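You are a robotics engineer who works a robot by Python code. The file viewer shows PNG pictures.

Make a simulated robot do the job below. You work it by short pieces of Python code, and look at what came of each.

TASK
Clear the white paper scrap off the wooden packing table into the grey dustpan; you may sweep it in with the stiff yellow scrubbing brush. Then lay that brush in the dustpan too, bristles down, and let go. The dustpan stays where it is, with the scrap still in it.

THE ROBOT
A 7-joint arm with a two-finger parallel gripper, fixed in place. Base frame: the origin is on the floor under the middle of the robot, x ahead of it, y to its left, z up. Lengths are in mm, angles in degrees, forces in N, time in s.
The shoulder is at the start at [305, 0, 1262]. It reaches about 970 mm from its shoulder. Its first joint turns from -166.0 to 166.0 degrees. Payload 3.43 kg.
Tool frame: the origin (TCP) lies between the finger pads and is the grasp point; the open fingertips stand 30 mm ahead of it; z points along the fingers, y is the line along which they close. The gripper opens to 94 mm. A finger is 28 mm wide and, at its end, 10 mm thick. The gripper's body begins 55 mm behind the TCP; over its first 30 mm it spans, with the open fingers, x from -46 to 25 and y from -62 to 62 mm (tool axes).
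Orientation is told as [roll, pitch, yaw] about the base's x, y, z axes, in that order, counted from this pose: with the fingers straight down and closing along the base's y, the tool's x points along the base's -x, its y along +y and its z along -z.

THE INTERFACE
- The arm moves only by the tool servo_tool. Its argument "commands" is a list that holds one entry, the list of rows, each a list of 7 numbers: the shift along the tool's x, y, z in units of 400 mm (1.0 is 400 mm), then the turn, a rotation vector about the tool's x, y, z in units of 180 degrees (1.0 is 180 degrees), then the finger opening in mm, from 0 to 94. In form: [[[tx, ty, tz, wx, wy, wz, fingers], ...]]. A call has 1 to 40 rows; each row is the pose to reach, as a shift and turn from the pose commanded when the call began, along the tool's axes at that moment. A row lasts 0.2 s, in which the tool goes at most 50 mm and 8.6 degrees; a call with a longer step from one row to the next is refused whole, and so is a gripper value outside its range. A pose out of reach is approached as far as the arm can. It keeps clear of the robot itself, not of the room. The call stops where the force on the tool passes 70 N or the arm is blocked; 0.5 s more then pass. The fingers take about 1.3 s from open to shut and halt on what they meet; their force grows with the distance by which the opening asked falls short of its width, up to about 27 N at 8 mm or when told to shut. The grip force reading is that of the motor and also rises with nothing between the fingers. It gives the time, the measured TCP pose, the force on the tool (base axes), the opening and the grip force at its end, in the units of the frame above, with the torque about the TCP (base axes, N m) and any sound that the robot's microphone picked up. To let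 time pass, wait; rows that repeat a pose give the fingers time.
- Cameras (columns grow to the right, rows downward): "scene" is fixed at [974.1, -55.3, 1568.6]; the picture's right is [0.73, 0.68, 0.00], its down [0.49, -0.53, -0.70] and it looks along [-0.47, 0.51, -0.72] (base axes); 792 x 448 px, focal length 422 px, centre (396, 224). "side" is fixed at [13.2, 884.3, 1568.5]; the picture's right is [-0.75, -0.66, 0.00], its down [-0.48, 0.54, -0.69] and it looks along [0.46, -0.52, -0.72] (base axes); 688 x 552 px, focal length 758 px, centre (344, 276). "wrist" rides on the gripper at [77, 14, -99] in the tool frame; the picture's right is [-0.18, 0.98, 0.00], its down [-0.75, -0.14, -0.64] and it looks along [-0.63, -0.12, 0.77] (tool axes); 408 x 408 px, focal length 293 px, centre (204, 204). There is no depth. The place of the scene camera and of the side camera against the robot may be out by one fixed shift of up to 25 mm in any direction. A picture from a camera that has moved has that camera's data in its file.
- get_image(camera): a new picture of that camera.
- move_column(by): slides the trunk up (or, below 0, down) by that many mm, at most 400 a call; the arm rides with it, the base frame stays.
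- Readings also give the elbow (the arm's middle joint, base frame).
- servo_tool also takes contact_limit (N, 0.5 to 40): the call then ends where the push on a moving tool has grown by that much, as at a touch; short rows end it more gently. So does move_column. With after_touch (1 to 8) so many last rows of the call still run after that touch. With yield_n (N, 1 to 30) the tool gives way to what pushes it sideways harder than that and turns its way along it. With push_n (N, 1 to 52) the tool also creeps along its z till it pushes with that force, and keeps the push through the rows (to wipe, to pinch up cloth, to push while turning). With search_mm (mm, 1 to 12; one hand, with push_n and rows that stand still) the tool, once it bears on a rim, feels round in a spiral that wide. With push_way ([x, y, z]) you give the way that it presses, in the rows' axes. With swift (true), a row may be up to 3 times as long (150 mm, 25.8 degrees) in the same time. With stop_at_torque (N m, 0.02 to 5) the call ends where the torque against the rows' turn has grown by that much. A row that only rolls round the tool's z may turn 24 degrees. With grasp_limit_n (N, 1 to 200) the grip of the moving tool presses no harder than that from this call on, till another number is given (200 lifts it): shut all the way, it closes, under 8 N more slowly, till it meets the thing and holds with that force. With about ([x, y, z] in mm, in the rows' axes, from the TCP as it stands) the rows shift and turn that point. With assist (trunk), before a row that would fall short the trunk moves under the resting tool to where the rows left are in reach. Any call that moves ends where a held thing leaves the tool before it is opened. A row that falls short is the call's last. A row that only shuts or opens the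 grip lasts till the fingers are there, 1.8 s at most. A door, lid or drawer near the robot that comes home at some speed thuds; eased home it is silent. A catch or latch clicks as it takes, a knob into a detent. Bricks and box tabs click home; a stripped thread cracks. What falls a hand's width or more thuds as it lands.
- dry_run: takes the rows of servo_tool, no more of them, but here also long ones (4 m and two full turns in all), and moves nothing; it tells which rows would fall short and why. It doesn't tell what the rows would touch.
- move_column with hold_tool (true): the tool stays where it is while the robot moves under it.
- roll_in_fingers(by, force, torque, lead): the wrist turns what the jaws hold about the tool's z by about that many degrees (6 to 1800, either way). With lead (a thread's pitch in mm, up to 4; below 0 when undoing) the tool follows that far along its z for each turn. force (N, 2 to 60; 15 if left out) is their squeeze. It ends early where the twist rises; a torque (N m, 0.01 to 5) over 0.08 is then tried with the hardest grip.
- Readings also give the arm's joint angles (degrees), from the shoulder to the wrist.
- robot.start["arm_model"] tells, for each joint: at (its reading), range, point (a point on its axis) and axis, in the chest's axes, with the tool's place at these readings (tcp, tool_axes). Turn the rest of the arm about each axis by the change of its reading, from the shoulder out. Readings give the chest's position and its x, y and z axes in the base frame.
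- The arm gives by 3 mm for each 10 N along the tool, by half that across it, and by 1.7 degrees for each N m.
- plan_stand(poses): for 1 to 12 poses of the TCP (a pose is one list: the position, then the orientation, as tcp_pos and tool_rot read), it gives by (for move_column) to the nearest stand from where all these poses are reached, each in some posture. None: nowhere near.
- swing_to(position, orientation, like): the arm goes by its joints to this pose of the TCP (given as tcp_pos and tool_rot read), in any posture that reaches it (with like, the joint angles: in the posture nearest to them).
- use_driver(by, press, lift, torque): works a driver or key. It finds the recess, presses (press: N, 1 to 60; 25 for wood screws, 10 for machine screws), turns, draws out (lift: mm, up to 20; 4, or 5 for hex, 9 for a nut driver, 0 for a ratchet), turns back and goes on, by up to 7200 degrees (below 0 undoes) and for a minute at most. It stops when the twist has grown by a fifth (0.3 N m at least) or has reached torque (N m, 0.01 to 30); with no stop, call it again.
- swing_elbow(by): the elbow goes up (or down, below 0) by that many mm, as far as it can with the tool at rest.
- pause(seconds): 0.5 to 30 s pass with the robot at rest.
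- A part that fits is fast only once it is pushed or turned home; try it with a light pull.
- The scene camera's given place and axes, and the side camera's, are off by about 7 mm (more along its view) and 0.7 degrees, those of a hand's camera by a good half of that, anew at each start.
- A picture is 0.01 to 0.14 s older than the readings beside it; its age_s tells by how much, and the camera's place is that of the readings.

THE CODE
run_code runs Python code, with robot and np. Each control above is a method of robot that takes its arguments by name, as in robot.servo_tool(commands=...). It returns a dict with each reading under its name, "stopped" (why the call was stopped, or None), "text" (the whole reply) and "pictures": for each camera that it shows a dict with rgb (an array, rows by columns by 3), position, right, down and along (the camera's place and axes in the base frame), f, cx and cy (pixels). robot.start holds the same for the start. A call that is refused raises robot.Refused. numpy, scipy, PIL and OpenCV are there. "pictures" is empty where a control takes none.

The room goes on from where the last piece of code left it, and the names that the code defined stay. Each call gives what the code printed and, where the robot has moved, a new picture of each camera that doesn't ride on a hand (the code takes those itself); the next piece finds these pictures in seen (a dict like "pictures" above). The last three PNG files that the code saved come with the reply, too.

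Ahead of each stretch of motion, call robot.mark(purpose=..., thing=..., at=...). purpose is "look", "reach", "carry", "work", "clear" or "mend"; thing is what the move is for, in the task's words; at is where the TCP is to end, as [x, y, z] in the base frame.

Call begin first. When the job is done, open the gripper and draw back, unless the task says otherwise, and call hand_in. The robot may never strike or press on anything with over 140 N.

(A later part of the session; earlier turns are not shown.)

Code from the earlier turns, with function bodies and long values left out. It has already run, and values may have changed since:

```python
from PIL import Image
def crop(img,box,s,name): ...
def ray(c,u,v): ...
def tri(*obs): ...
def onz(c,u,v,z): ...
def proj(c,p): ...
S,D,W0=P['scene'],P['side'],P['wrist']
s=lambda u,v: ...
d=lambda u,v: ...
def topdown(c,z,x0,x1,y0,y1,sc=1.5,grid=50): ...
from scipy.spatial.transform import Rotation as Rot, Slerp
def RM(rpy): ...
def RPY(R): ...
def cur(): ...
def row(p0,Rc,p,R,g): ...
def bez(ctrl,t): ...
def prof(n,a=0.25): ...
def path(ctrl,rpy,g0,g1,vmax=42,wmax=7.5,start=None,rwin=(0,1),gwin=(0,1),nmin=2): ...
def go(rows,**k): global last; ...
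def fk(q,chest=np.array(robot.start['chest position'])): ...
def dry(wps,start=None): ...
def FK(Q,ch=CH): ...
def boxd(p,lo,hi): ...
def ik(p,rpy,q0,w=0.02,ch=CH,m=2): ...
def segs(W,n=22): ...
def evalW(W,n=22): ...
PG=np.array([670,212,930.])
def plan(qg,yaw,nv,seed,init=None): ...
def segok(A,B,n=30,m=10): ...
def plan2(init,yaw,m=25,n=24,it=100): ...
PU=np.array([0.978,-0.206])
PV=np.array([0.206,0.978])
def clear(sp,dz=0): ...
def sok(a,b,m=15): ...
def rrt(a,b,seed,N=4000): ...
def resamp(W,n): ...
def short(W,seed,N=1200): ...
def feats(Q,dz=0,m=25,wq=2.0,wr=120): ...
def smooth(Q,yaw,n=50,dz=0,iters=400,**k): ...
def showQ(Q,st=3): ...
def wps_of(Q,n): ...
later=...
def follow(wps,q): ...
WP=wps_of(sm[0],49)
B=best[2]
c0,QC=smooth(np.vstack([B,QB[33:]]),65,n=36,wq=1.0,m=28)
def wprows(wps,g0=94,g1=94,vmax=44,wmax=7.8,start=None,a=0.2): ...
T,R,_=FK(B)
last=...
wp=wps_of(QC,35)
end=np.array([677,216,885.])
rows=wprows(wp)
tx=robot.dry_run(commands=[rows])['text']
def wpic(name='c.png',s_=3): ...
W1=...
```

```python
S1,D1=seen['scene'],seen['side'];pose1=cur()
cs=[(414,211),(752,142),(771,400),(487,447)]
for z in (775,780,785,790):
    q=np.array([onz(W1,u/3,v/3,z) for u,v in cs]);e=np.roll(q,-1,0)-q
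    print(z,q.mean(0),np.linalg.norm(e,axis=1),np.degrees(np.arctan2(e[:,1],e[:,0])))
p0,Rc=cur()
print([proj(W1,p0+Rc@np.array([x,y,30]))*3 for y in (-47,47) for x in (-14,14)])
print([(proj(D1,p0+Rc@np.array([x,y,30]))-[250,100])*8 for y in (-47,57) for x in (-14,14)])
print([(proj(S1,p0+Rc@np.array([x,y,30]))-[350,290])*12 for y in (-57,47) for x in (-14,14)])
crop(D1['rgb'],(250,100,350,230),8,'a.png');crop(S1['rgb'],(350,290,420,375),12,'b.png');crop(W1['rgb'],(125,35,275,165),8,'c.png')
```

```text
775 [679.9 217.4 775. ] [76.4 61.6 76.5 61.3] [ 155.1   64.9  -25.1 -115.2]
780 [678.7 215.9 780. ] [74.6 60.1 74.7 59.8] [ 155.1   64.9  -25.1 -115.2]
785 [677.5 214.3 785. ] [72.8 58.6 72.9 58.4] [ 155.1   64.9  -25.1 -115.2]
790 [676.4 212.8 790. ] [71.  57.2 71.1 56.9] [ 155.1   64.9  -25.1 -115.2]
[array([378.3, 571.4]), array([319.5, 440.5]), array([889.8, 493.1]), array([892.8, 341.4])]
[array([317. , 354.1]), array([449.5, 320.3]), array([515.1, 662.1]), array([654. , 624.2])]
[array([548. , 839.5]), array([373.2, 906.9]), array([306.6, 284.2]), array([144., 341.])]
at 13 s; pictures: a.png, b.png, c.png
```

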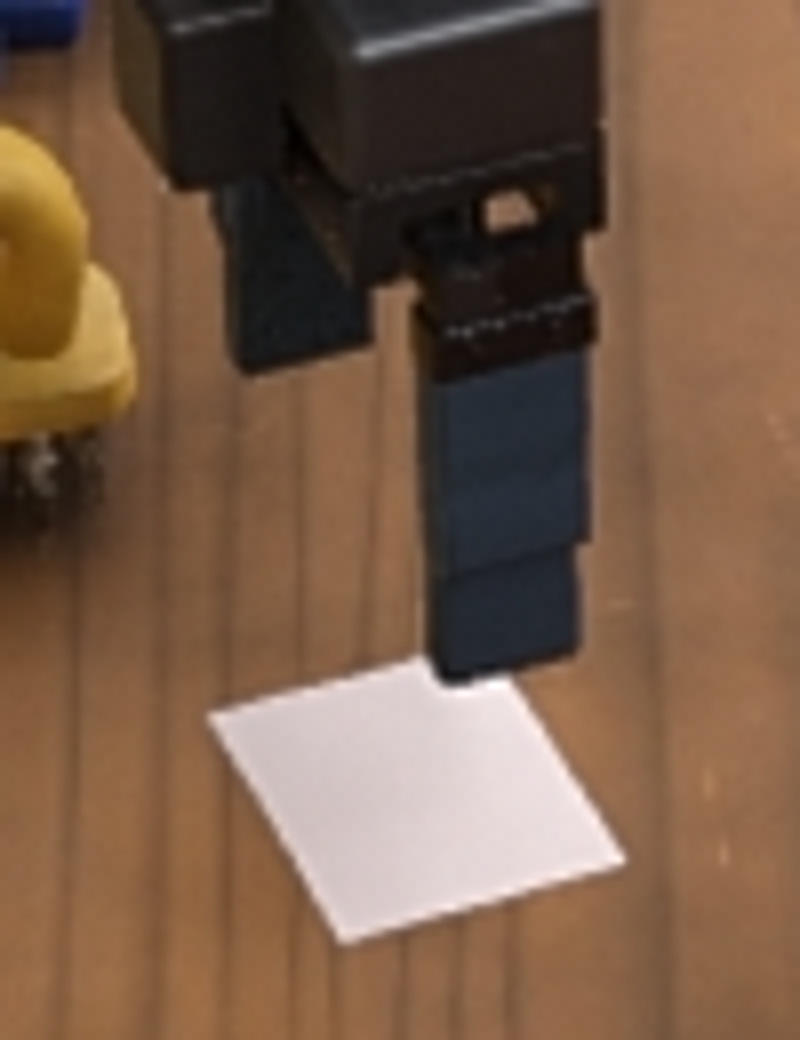

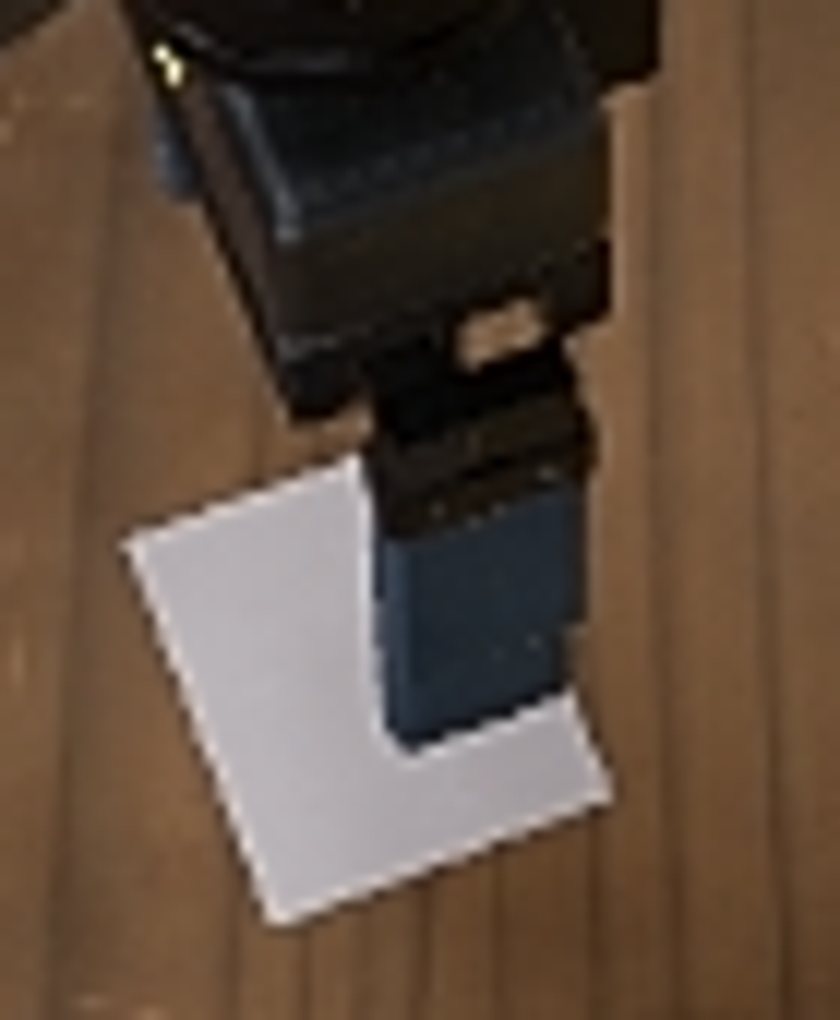

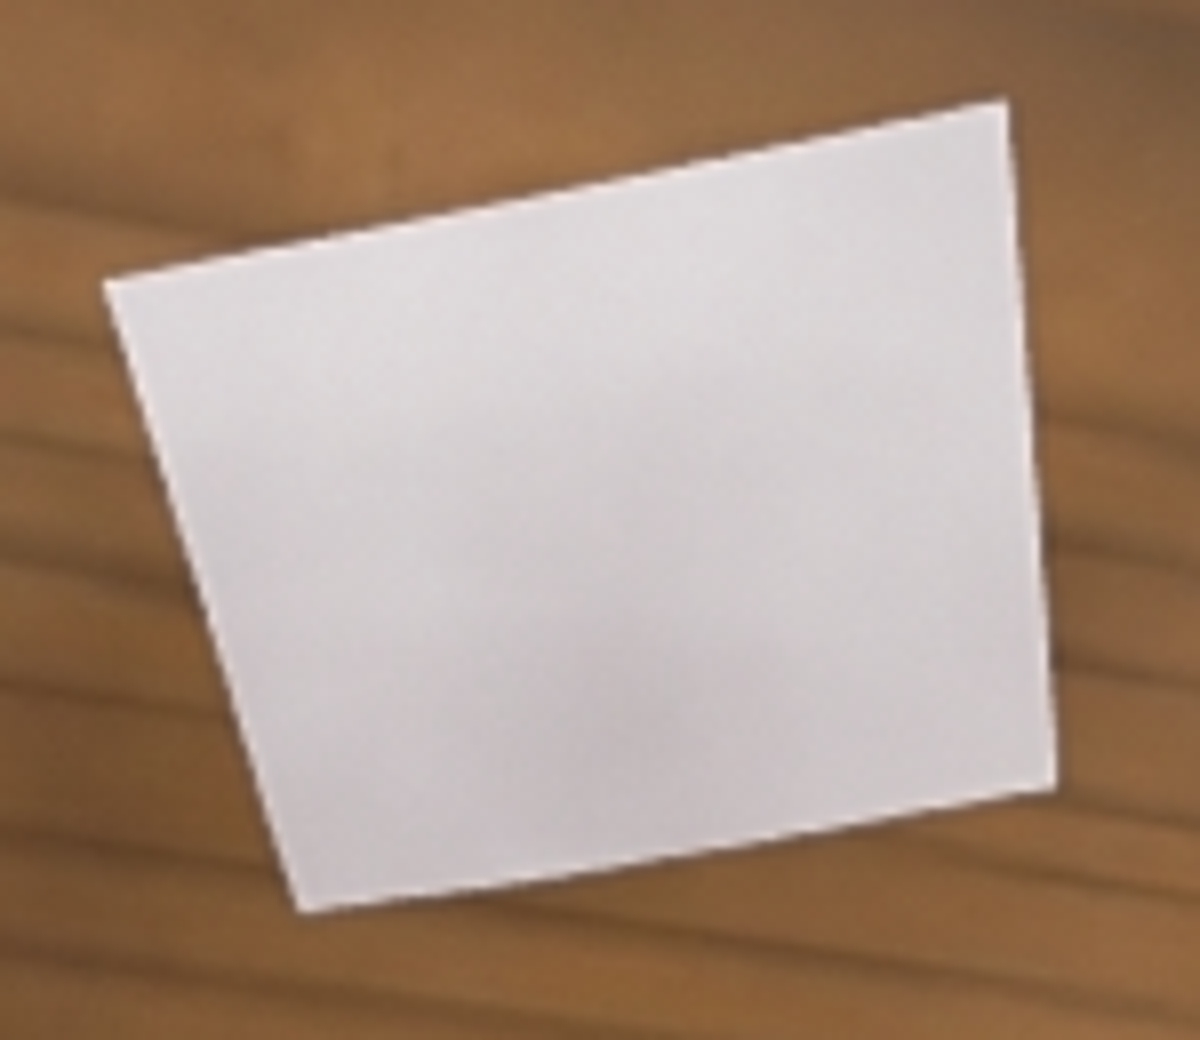

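```python
robot.mark(purpose='reach',thing='white paper scrap',at=[679.3,213,811])
rows=path([[679.3,213,850],[679.3,213,819]],[0,0,65],94,84,vmax=22,start=(np.array([677,216,885.]),RM([0,0,65])))
go(rows)
go([[0,0,1.2*(k+1)/400,0,0,0,84] for k in range(14)],contact_limit=2.0)
W2=wpic()
```

```text
t: 15.4
tcp_pos: [679.3, 213.0, 820.5]
tool_rot: [-0.2, -0.4, 65.1]
wrist_force: [-0.4, -0.3, 0.2]
wrist_torque: [0.01, 0.0, 0.0]
finger_gap: 84.1
gripper_force: 0.1
joint angles: [20.2, 83.6, -121.6, 112.7, 69.8, -63.7, 34.1]
elbow: [690.4, -106.5, 1197.5]
joints allow a turn about the tool's z of: [180.0, -210.0]
trunk travel left (down, up): [-377.0, 113.0]
chest position: [307.4, -0.3, 1259.3]
chest axes: [[1.0, 0.0, -0.0016], [0.0, 1.0, -0.0003], [0.0016, 0.0003, 1.0]]
t: 18.1
tcp_pos: [679.4, 211.8, 810.5]
tool_rot: [-0.2, -0.4, 65.1]
wrist_force: [0.1, -0.5, -0.3]
wrist_torque: [0.03, -0.01, 0.01]
finger_gap: 84.1
gripper_force: 0.1
joint angles: [20.1, 82.4, -122.3, 111.8, 68.7, -63.4, 34.0]
elbow: [691.3, -105.8, 1187.8]
joints allow a turn about the tool's z of: [180.0, -210.0]
trunk travel left (down, up): [-377.0, 113.0]
chest position: [307.4, -0.3, 1259.3]
chest axes: [[1.0, 0.0, -0.0016], [0.0, 1.0, -0.0003], [0.0016, 0.0003, 1.0]]
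stopped in row 11: the force on the tool changed by as much as was asked; the commanded pose now lies on the row's line, as far along as the tool got
at 18 s; pictures: scene, side, c.png
```

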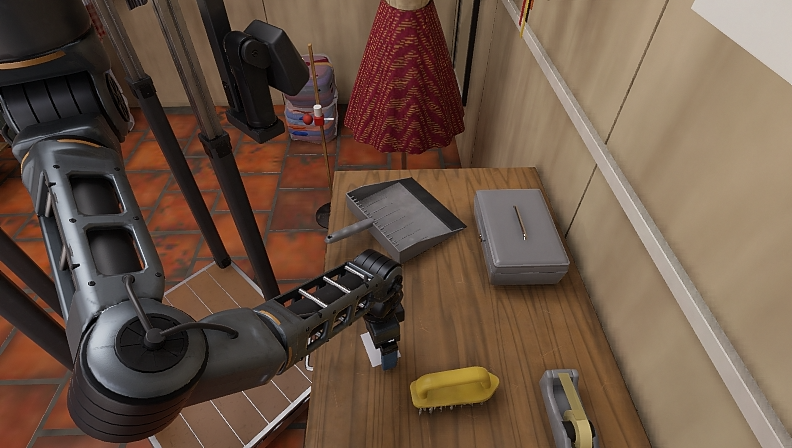

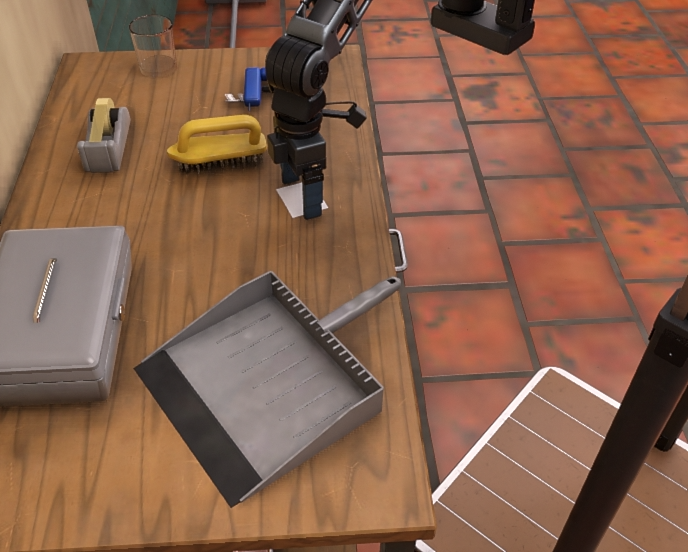

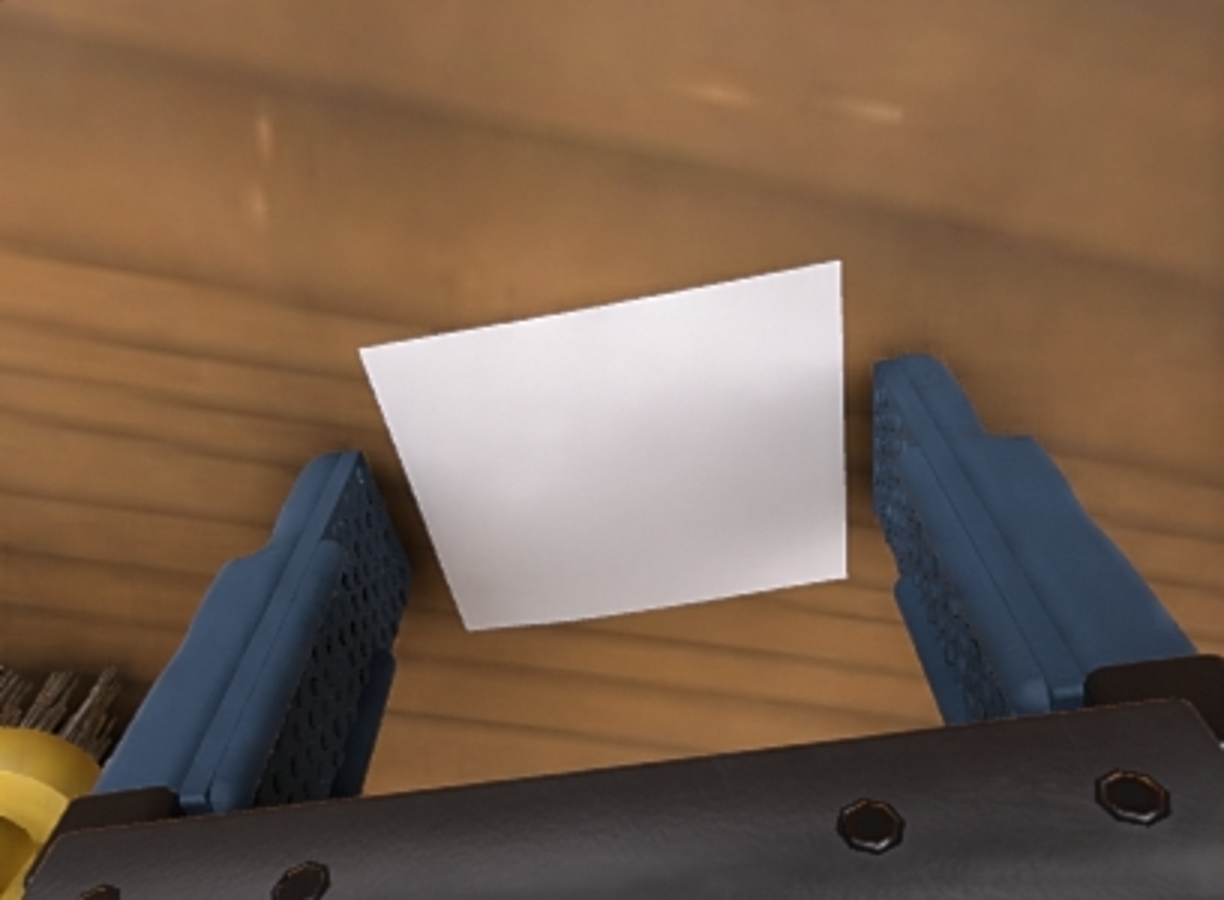

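```python
robot.mark(purpose='reach',thing='white paper scrap',at=[679.3,212,810])
go([[0,0,0,0,0,0,g_] for g_ in (84,84,84,84,80,76,72,68,64,60,60)],push_n=3,grasp_limit_n=8)
W3=wpic()
```

```text
t: 21.4
tcp_pos: [680.1, 212.8, 810.2]
tool_rot: [0.0, 0.0, 64.9]
wrist_force: [-0.2, -0.5, 2.3]
mean force: [-0.25, -0.59, 2.62]
wrist_torque: [-0.08, 0.1, 0.07]
finger_gap: 60.1
gripper_force: 0.1
joint angles: [19.9, 82.3, -122.1, 111.5, 69.1, -63.8, 33.9]
elbow: [689.9, -104.1, 1187.1]
joints allow a turn about the tool's z of: [180.0, -210.0]
trunk travel left (down, up): [-377.0, 113.0]
chest position: [307.3, -0.4, 1259.3]
chest axes: [[1.0, 0.0, -0.0015], [0.0, 1.0, -0.0002], [0.0015, 0.0002, 1.0]]
at 21 s; pictures: scene, side, c.png
```

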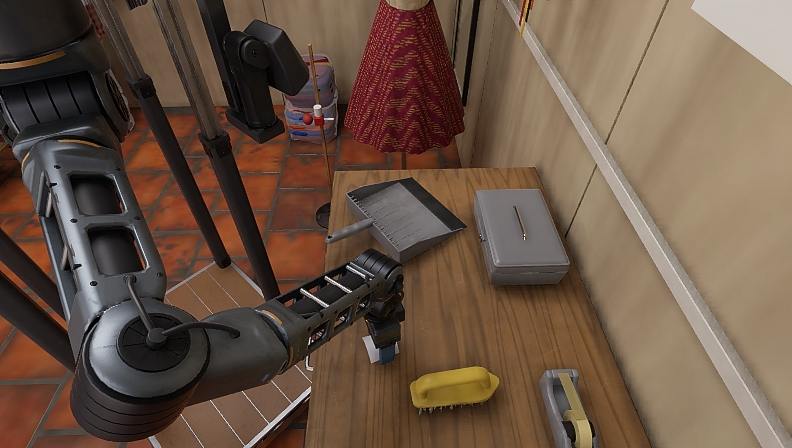

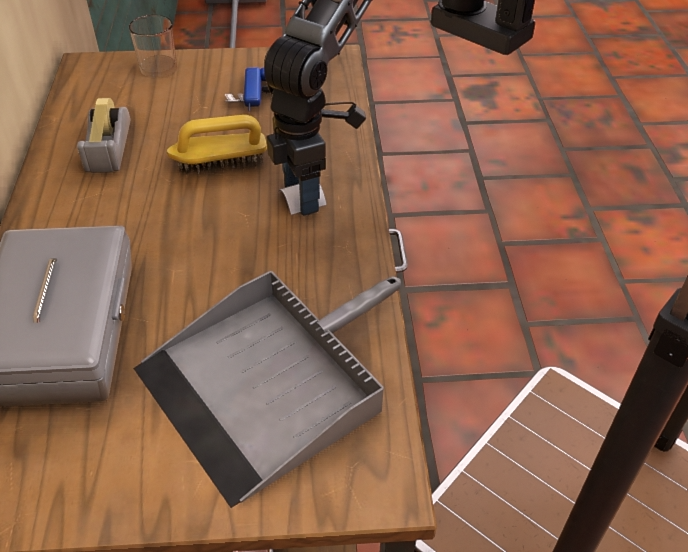

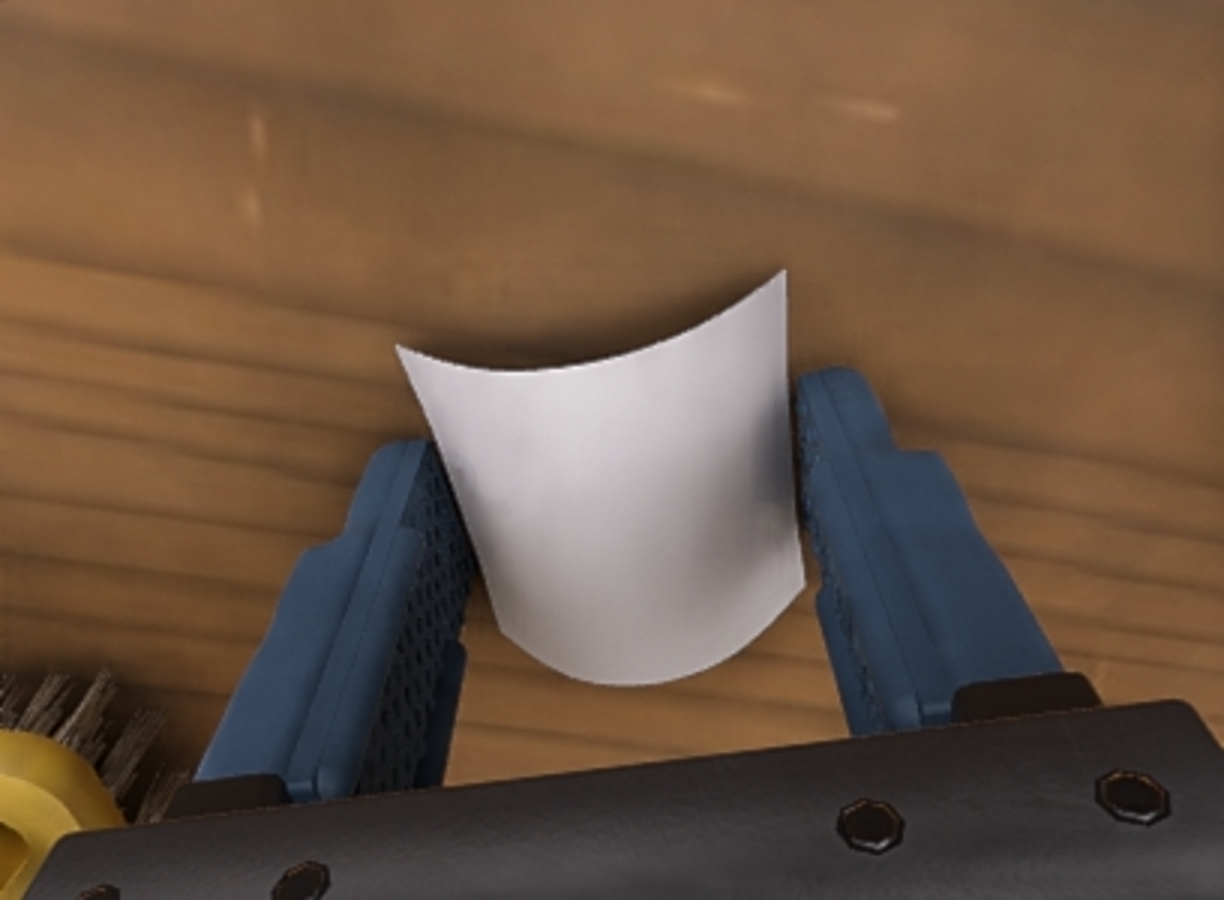

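```python
go([[0,0,0,0,0,0,g_] for g_ in (54,48,42,36,30,25,20,20)])
W4=wpic()
```

```text
t: 36.0
tcp_pos: [679.7, 212.7, 810.2]
tool_rot: [0.0, -0.1, 64.9]
wrist_force: [-1.5, -0.9, 2.5]
mean force: [-0.52, 0.32, 2.18]
wrist_torque: [-0.03, 0.03, -0.02]
finger_gap: 18.1
gripper_force: 0.1
joint angles: [20.1, 82.1, -122.0, 111.6, 69.0, -63.9, 33.9]
elbow: [688.3, -102.0, 1185.9]
joints allow a turn about the tool's z of: [180.0, -210.0]
trunk travel left (down, up): [-377.0, 113.0]
chest position: [307.3, -0.3, 1259.3]
chest axes: [[1.0, 0.0, -0.0015], [0.0, 1.0, -0.0002], [0.0015, 0.0002, 1.0]]
at 36 s; pictures: scene, side, c.png
```

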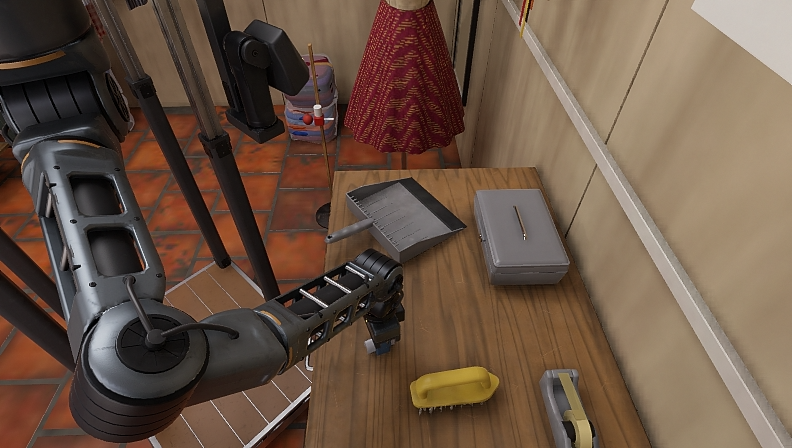

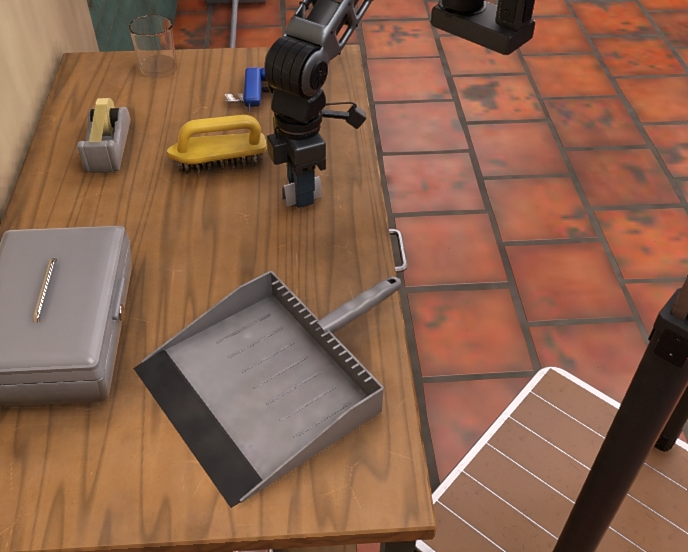

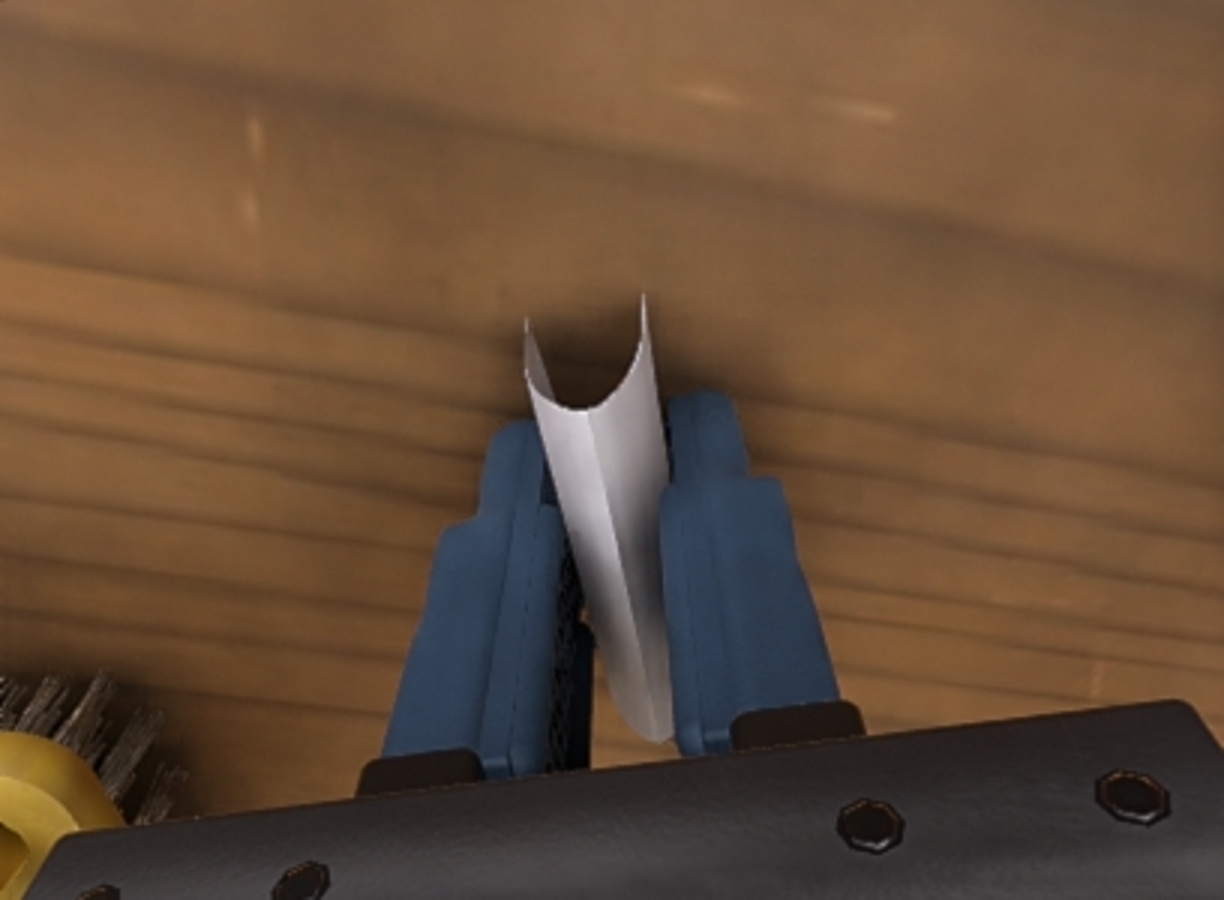

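```python
PB=np.array([448,418.]);pp=PB-40*PU+80*PV;pb=PB+50*PU+92*PV;print(pp,pb)
rows=path([[680,213,930],[660,235,915],[pp[0]+15,pp[1]-15,905],[pp[0],pp[1],915],[pp[0],pp[1],850]],[0,0,78],20,20,vmax=32)
tx=robot.dry_run(commands=[rows])['text'];print(len(rows),tx)
p0,Rc=cur();print(np.array([p0+Rc@np.array(r[:3])*400 for r in rows]))
print(dry([[680,213,900,0,0,65],[*pp,900,0,0,78],[*pp,812,0,0,78],[*pp,900,0,0,78],[850,240,930,0,0,55],[850,240,860,0,0,55],[850,240,950,0,0,55],[*pb,950,0,0,78],[*pb,860,0,0,78],[*pb,980,0,0,78]]))
if tx.startswith('every'):
    robot.mark(purpose='carry',thing='white paper scrap',at=[float(pp[0]),float(pp[1]),814])
    go(rows);W5=wpic()
```

```text
[425.4 504.5] [515.9 497.7]
20 every row is in reach
[[679.7 212.7 813.4]
 [679.6 212.9 823. ]
 [678.9 213.7 838.9]
 [675.7 217.5 860.6]
 [664.6 230.3 883.3]
 [645.9 251.8 897. ]
 [625.5 275.3 903.6]
 [604.8 299.2 906.9]
 [583.9 323.2 908.5]
 [563.1 347.2 909. ]
 [542.2 371.2 908.7]
 [521.3 395.1 907.7]
 [500.4 419.1 906. ]
 [479.6 443.  903.2]
 [458.9 466.7 898.6]
 [440.7 487.3 890.8]
 [429.1 500.3 877.5]
 [425.8 504.  862.6]
 [425.4 504.5 853.1]
 [425.4 504.5 850. ]]
every row is in reach
t: 41.2
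tcp_pos: [423.8, 503.9, 847.8]
tool_rot: [-0.2, 0.1, 78.4]
wrist_force: [-0.4, 0.7, 0.0]
wrist_torque: [0.0, -0.02, 0.01]
finger_gap: 20.1
gripper_force: 0.1
joint angles: [-30.1, 77.7, -108.6, 98.4, 74.5, -74.1, 54.4]
elbow: [627.5, 226.7, 1160.0]
joints allow a turn about the tool's z of: [150.0, -230.0]
trunk travel left (down, up): [-377.0, 113.0]
chest position: [305.6, 1.1, 1259.7]
chest axes: [[1.0, 0.0, -0.0014], [0.0, 1.0, -0.0011], [0.0014, 0.0011, 1.0]]
at 41 s; pictures: scene, side, c.png
```

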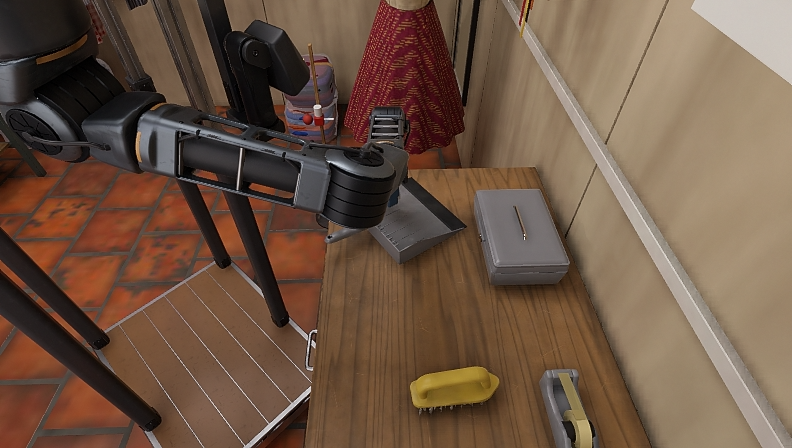

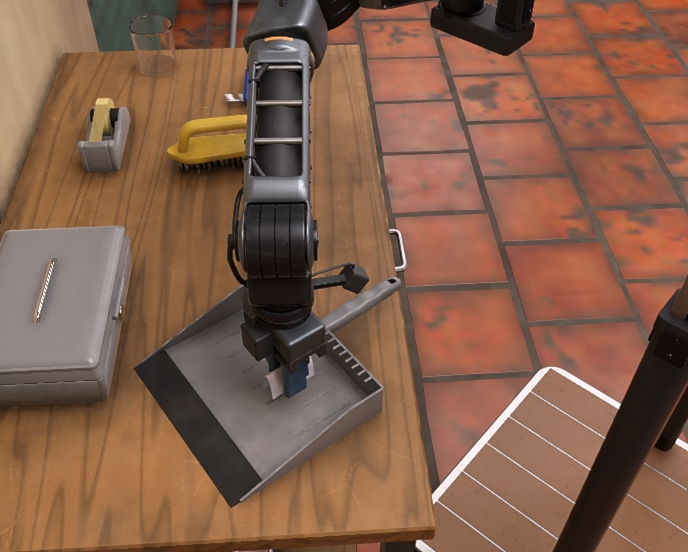

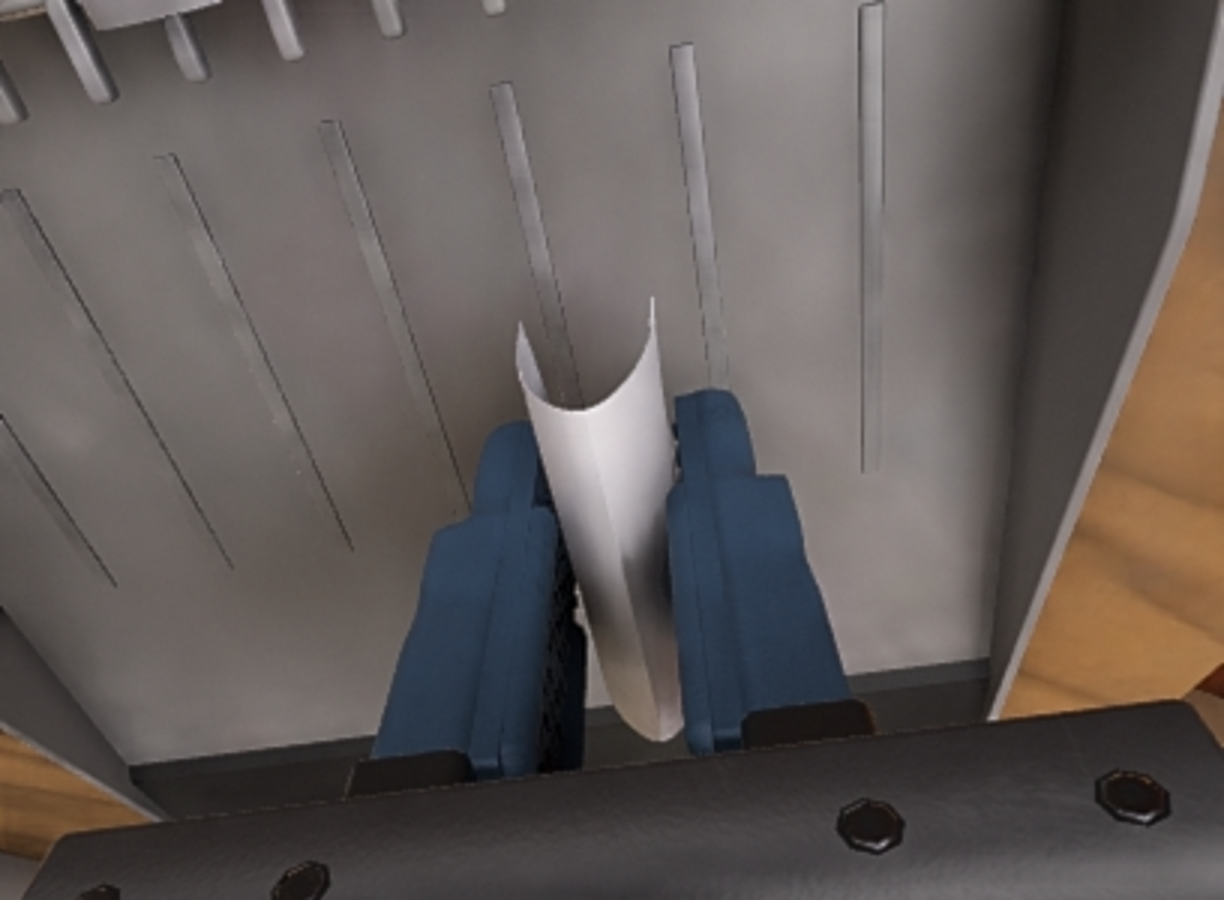

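```python
def wc(c,u,v,s_=3): return (c,u/s_-3.2,v/s_-3.5)
def uv(p): return np.array([(p[:2]-PB)@PU,(p[:2]-PB)@PV,p[2]])
for z in (782,788):
    print(z,[uv(onz(*wc(W5,u,v),z)) for u,v in ((130,766),(990,658),(1055,20),(331,121),(872,3),(10,190),(870,471),(115,585))])
print([uv(onz(*wc(W5,u,v),822)) for u,v in ((103,102),(293,59),(495,14))])
OFFC=np.array([6,-17,-10.])
for a,b in (((395,130),(486,1168)),((606,322),(194,781)),((348,188),(580,1040)),((512,347),(349,758))):
    print(uv(tri(s(*a),d(*b))[0]+OFFC))
```

```text
782 [array([116.8, 167.3, 782. ]), array([-120.9,  167.1,  782. ]), array([-119.5,   30.6,  782. ]), array([ -2.9,  23.6, 782. ]), array([-91.5,  23.3, 782. ]), array([ 56.4,  23.6, 782. ]), array([-91.1, 106.8, 782. ]), array([ 85.6, 106.7, 782. ])]
788 [array([110.6, 161.3, 788. ]), array([-118.6,  161.1,  788. ]), array([-117.2,   29.6,  788. ]), array([ -4.9,  22.8, 788. ]), array([-90.2,  22.6, 788. ]), array([ 52.3,  22.9, 788. ]), array([-89.9, 103.1, 788. ]), array([ 80.5, 102.9, 788. ])]
[array([ 11.3,  11.6, 822. ]), array([-14. ,  11.5, 822. ]), array([-39.4,  11.5, 822. ])]
[-116.3  167.3  788. ]
[112.1 168.4 788.8]
[-88.9 107.5 784.3]
[ 89.9 108.5 782.7]
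at 41 s; pictures: none, as the robot has not moved
```

```python
robot.mark(purpose='carry',thing='white paper scrap',at=[float(pp[0]),float(pp[1]),814])
zs=[4,9,14,19,23,26,28]+list(28+1.2*np.arange(1,10))
go([[0,0,z/400,0,0,0,20] for z in zs],contact_limit=2.0,grasp_limit_n=200)
if last['tcp_pos'][2]<819:
    robot.mark(purpose='clear',thing='white paper scrap',at=[float(x) for x in last['tcp_pos']])
    gs=(26,33,41,49,57,65,73,80,84)
    go([[0,0,-0.12*(k+1)/400,0,0,0,g_] for k,g_ in enumerate(gs)])
W6=wpic()
```

```text
t: 44.6
tcp_pos: [422.8, 503.5, 814.5]
tool_rot: [-0.2, 0.1, 78.4]
wrist_force: [-0.9, 0.3, 0.1]
wrist_torque: [0.01, 0.01, 0.02]
finger_gap: 20.1
gripper_force: 0.1
joint angles: [-30.7, 74.6, -110.1, 95.5, 71.8, -72.5, 53.5]
elbow: [616.6, 230.7, 1138.4]
joints allow a turn about the tool's z of: [160.0, -230.0]
trunk travel left (down, up): [-376.0, 114.0]
chest position: [305.6, 1.1, 1259.7]
chest axes: [[1.0, 0.0, -0.0014], [0.0, 1.0, -0.0011], [0.0014, 0.0011, 1.0]]
stopped in row 14: the force on the tool changed by as much as was asked; the commanded pose now lies on the row's line, as far along as the tool got
t: 46.9
tcp_pos: [423.8, 503.7, 816.5]
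tool_rot: [-0.2, 0.0, 78.2]
wrist_force: [0.0, 0.0, -0.5]
wrist_torque: [0.02, -0.01, 0.03]
finger_gap: 84.2
gripper_force: 0.0
joint angles: [-30.5, 74.6, -109.9, 95.7, 71.7, -72.7, 53.5]
elbow: [617.8, 228.3, 1142.5]
joints allow a turn about the tool's z of: [160.0, -230.0]
trunk travel left (down, up): [-376.0, 114.0]
chest position: [305.7, 1.1, 1259.7]
chest axes: [[1.0, 0.0, -0.0014], [0.0, 1.0, -0.0011], [0.0014, 0.0011, 1.0]]
at 47 s; pictures: scene, side, c.png
```

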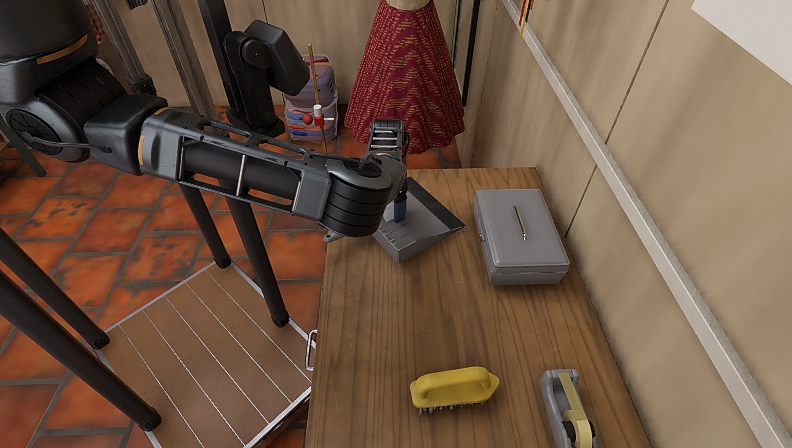

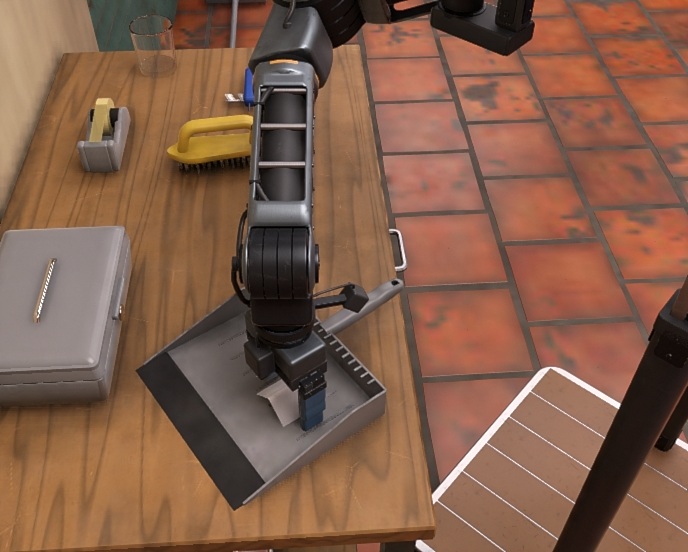

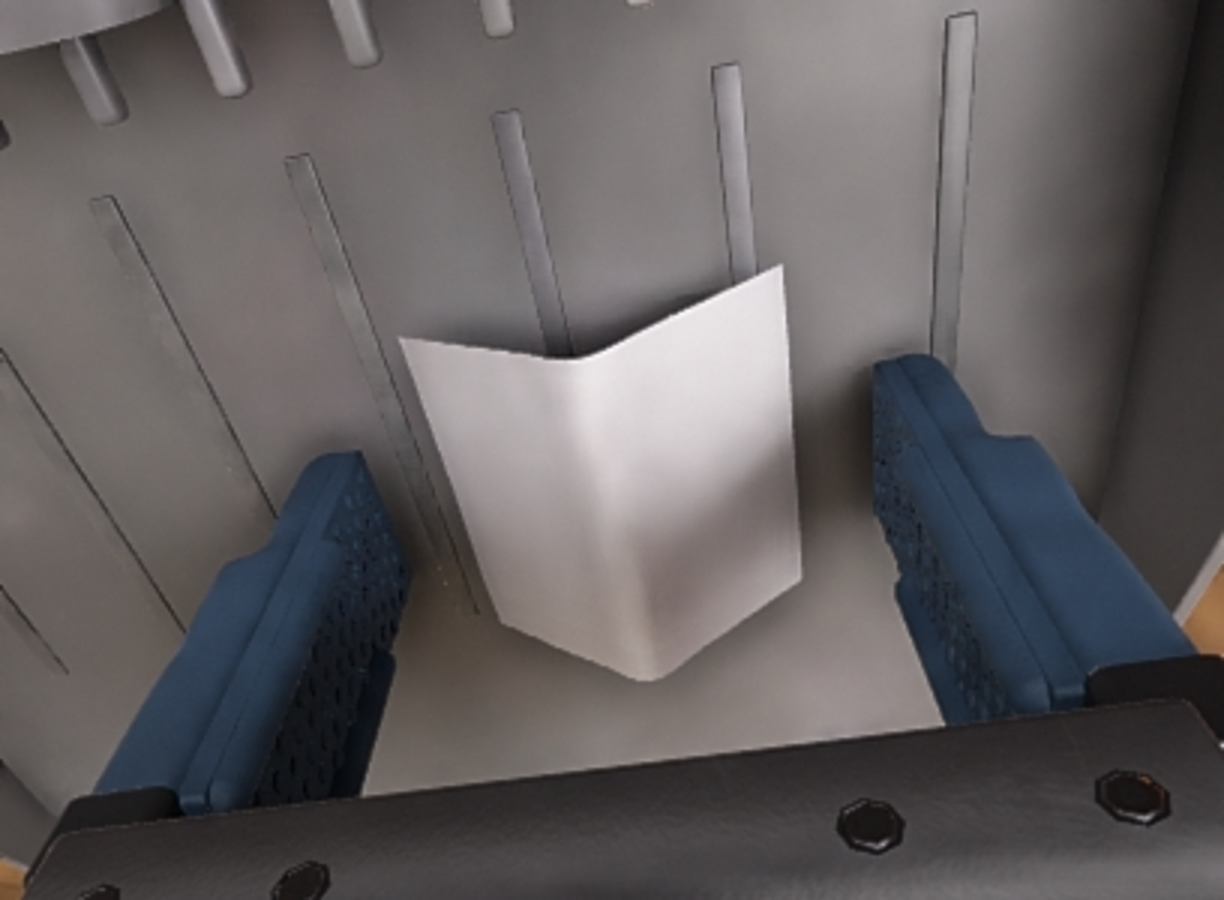

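```python
sb=lambda u,v:(S,350+u/8,310+v/8)
db=lambda u,v:(D,150+u/7,100+v/7)
OFFB=np.array([7.5,-20.3,-9.7])
for k,a,b in (('bar rear',(620,575),(680,150)),('bar front',(1045,510),(300,187)),('nose',(1192,560),(120,352)),('post rear',(580,672),(730,295)),('post front',(1090,595),(228,350)),('back corner',(482,595),(815,325)),('back corner2',(530,760),(785,232))):
    p_,e=tri(sb(*a),db(*b));print(k,p_+OFFB,e)
# tangent planes of the bar
def plane(o1,o2):
    o,d1=ray(*o1);_,d2=ray(*o2);n=np.cross(d1,d2);n/=np.linalg.norm(n);return n,n@o
pl=[plane(sb(640,508),sb(980,452)),plane(sb(660,632),sb(1030,570)),plane(db(310,140),db(640,101)),plane(db(330,234),db(660,201))]
c_=tri(sb(830,542),db(490,168))[0];print(c_+OFFB,[(n,n@c_-k) for n,k in pl])
ax=np.cross(pl[0][0]+pl[1][0],pl[2][0]+pl[3][0]);print(np.degrees(np.arctan2(ax[1],ax[0])),ax/np.linalg.norm(ax)*100)
for zz,nm in ((826,'a.png'),(872,'b.png')):
    Sx=dict(S);Sx['position']=S['position']+OFFB;Dx=dict(D);Dx['position']=D['position']+OFFB
    Image.fromarray(np.hstack([topdown(Sx,zz,760,950,130,330,3.5,25),topdown(Dx,zz,760,950,130,330,3.5,25)])).save(nm)
```

```text
bar rear [814.7 192.8 852.6] [5.5, 5.5]
bar front [870.8 263.4 853.4] [1.9, 1.9]
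nose [897.6 298.4 812.7] [5.1, 5.1]
post rear [811.6 185.5 809.6] [5.1, 5.1]
post front [884.6 277.9 808.4] [5.0, 5.0]
back corner [785.  182.9 812.6] [5.3, 5.3]
back corner2 [816.7 162.2 812.9] [5.0, 5.0]
[842.4 228.  853. ] [(array([ 0.7, -0.6, -0.4]), np.float64(13.19855345677746)), (array([ 0.7, -0.6, -0.4]), np.float64(-11.981948710823872)), (array([-0.4,  0.3, -0.8]), np.float64(11.800401384384145)), (array([-0.4,  0.4, -0.8]), np.float64(-10.375611389468759))]
52.3049355510848 [61.1 79.1 -0. ]
at 47 s; pictures: a.png, b.png
```

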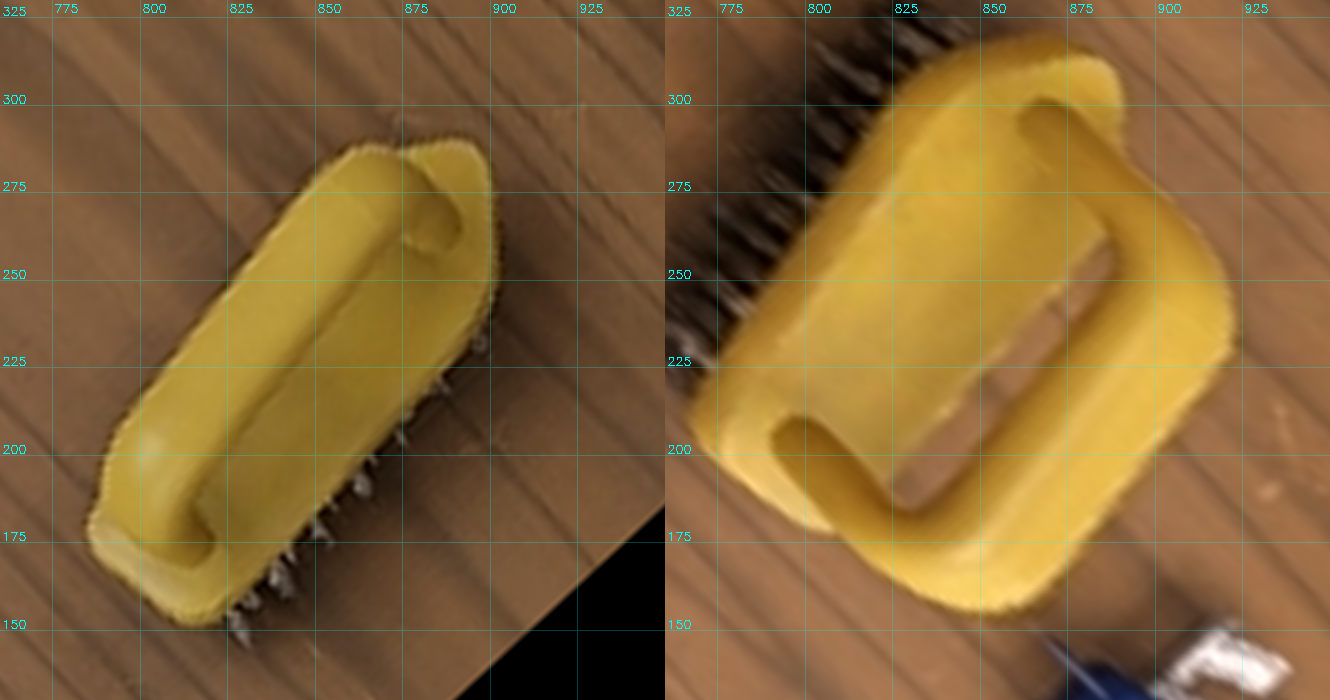

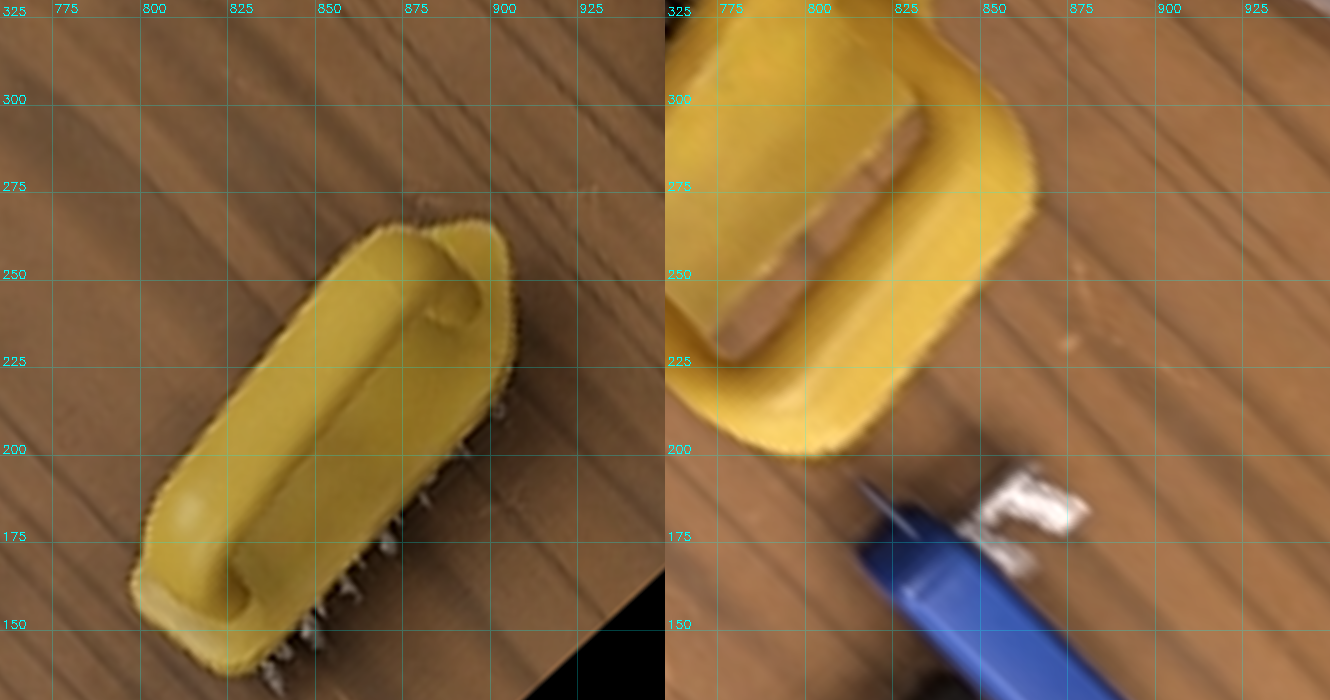

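```python
rows=path([[424,504,950],[445,490,925],[820,247,935],[846,230,935],[846,230,908]],[0,0,52.3],84,60,vmax=42,rwin=(0.15,0.95),gwin=(0.25,0.8))
tx=robot.dry_run(commands=[rows])['text'];print(len(rows),tx)
p0,Rc=cur();print(np.array([p0+Rc@np.array(r[:3])*400 for r in rows])[:8])
if tx.startswith('every'):
    robot.mark(purpose='reach',thing='yellow scrubbing brush',at=[846,230,852])
    go(rows);W7=wpic()
    p0,Rc=cur()
    print([proj(W7,[846+t*.611,230+t*.791,853])*3+[10,10] for t in (-50,0,40)])
```

```text
19 every row is in reach
[[423.8 503.7 820.8]
 [424.  503.6 833.6]
 [425.7 502.6 854.9]
 [434.6 496.9 882.6]
 [459.8 480.5 905.3]
 [492.4 459.4 916.6]
 [526.1 437.6 922.5]
 [559.9 415.6 926. ]]
t: 51.4
tcp_pos: [845.9, 229.1, 906.2]
tool_rot: [0.4, 0.1, 52.7]
wrist_force: [-0.4, 0.6, 0.1]
wrist_torque: [0.0, 0.0, 0.02]
finger_gap: 58.9
gripper_force: 0.0
joint angles: [17.4, 85.5, -106.6, 87.6, 86.3, -73.2, 18.8]
elbow: [697.1, -85.3, 1219.7]
joints allow a turn about the tool's z of: [150.0, -190.0]
trunk travel left (down, up): [-376.0, 114.0]
chest position: [307.1, -1.0, 1260.2]
chest axes: [[1.0, -0.0001, -0.0017], [0.0001, 1.0, -0.0003], [0.0017, 0.0003, 1.0]]
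[array([569.3, 145.4]), array([625.8, 430.6]), array([657.8, 592.1])]
at 51 s; pictures: scene, side, c.png
```

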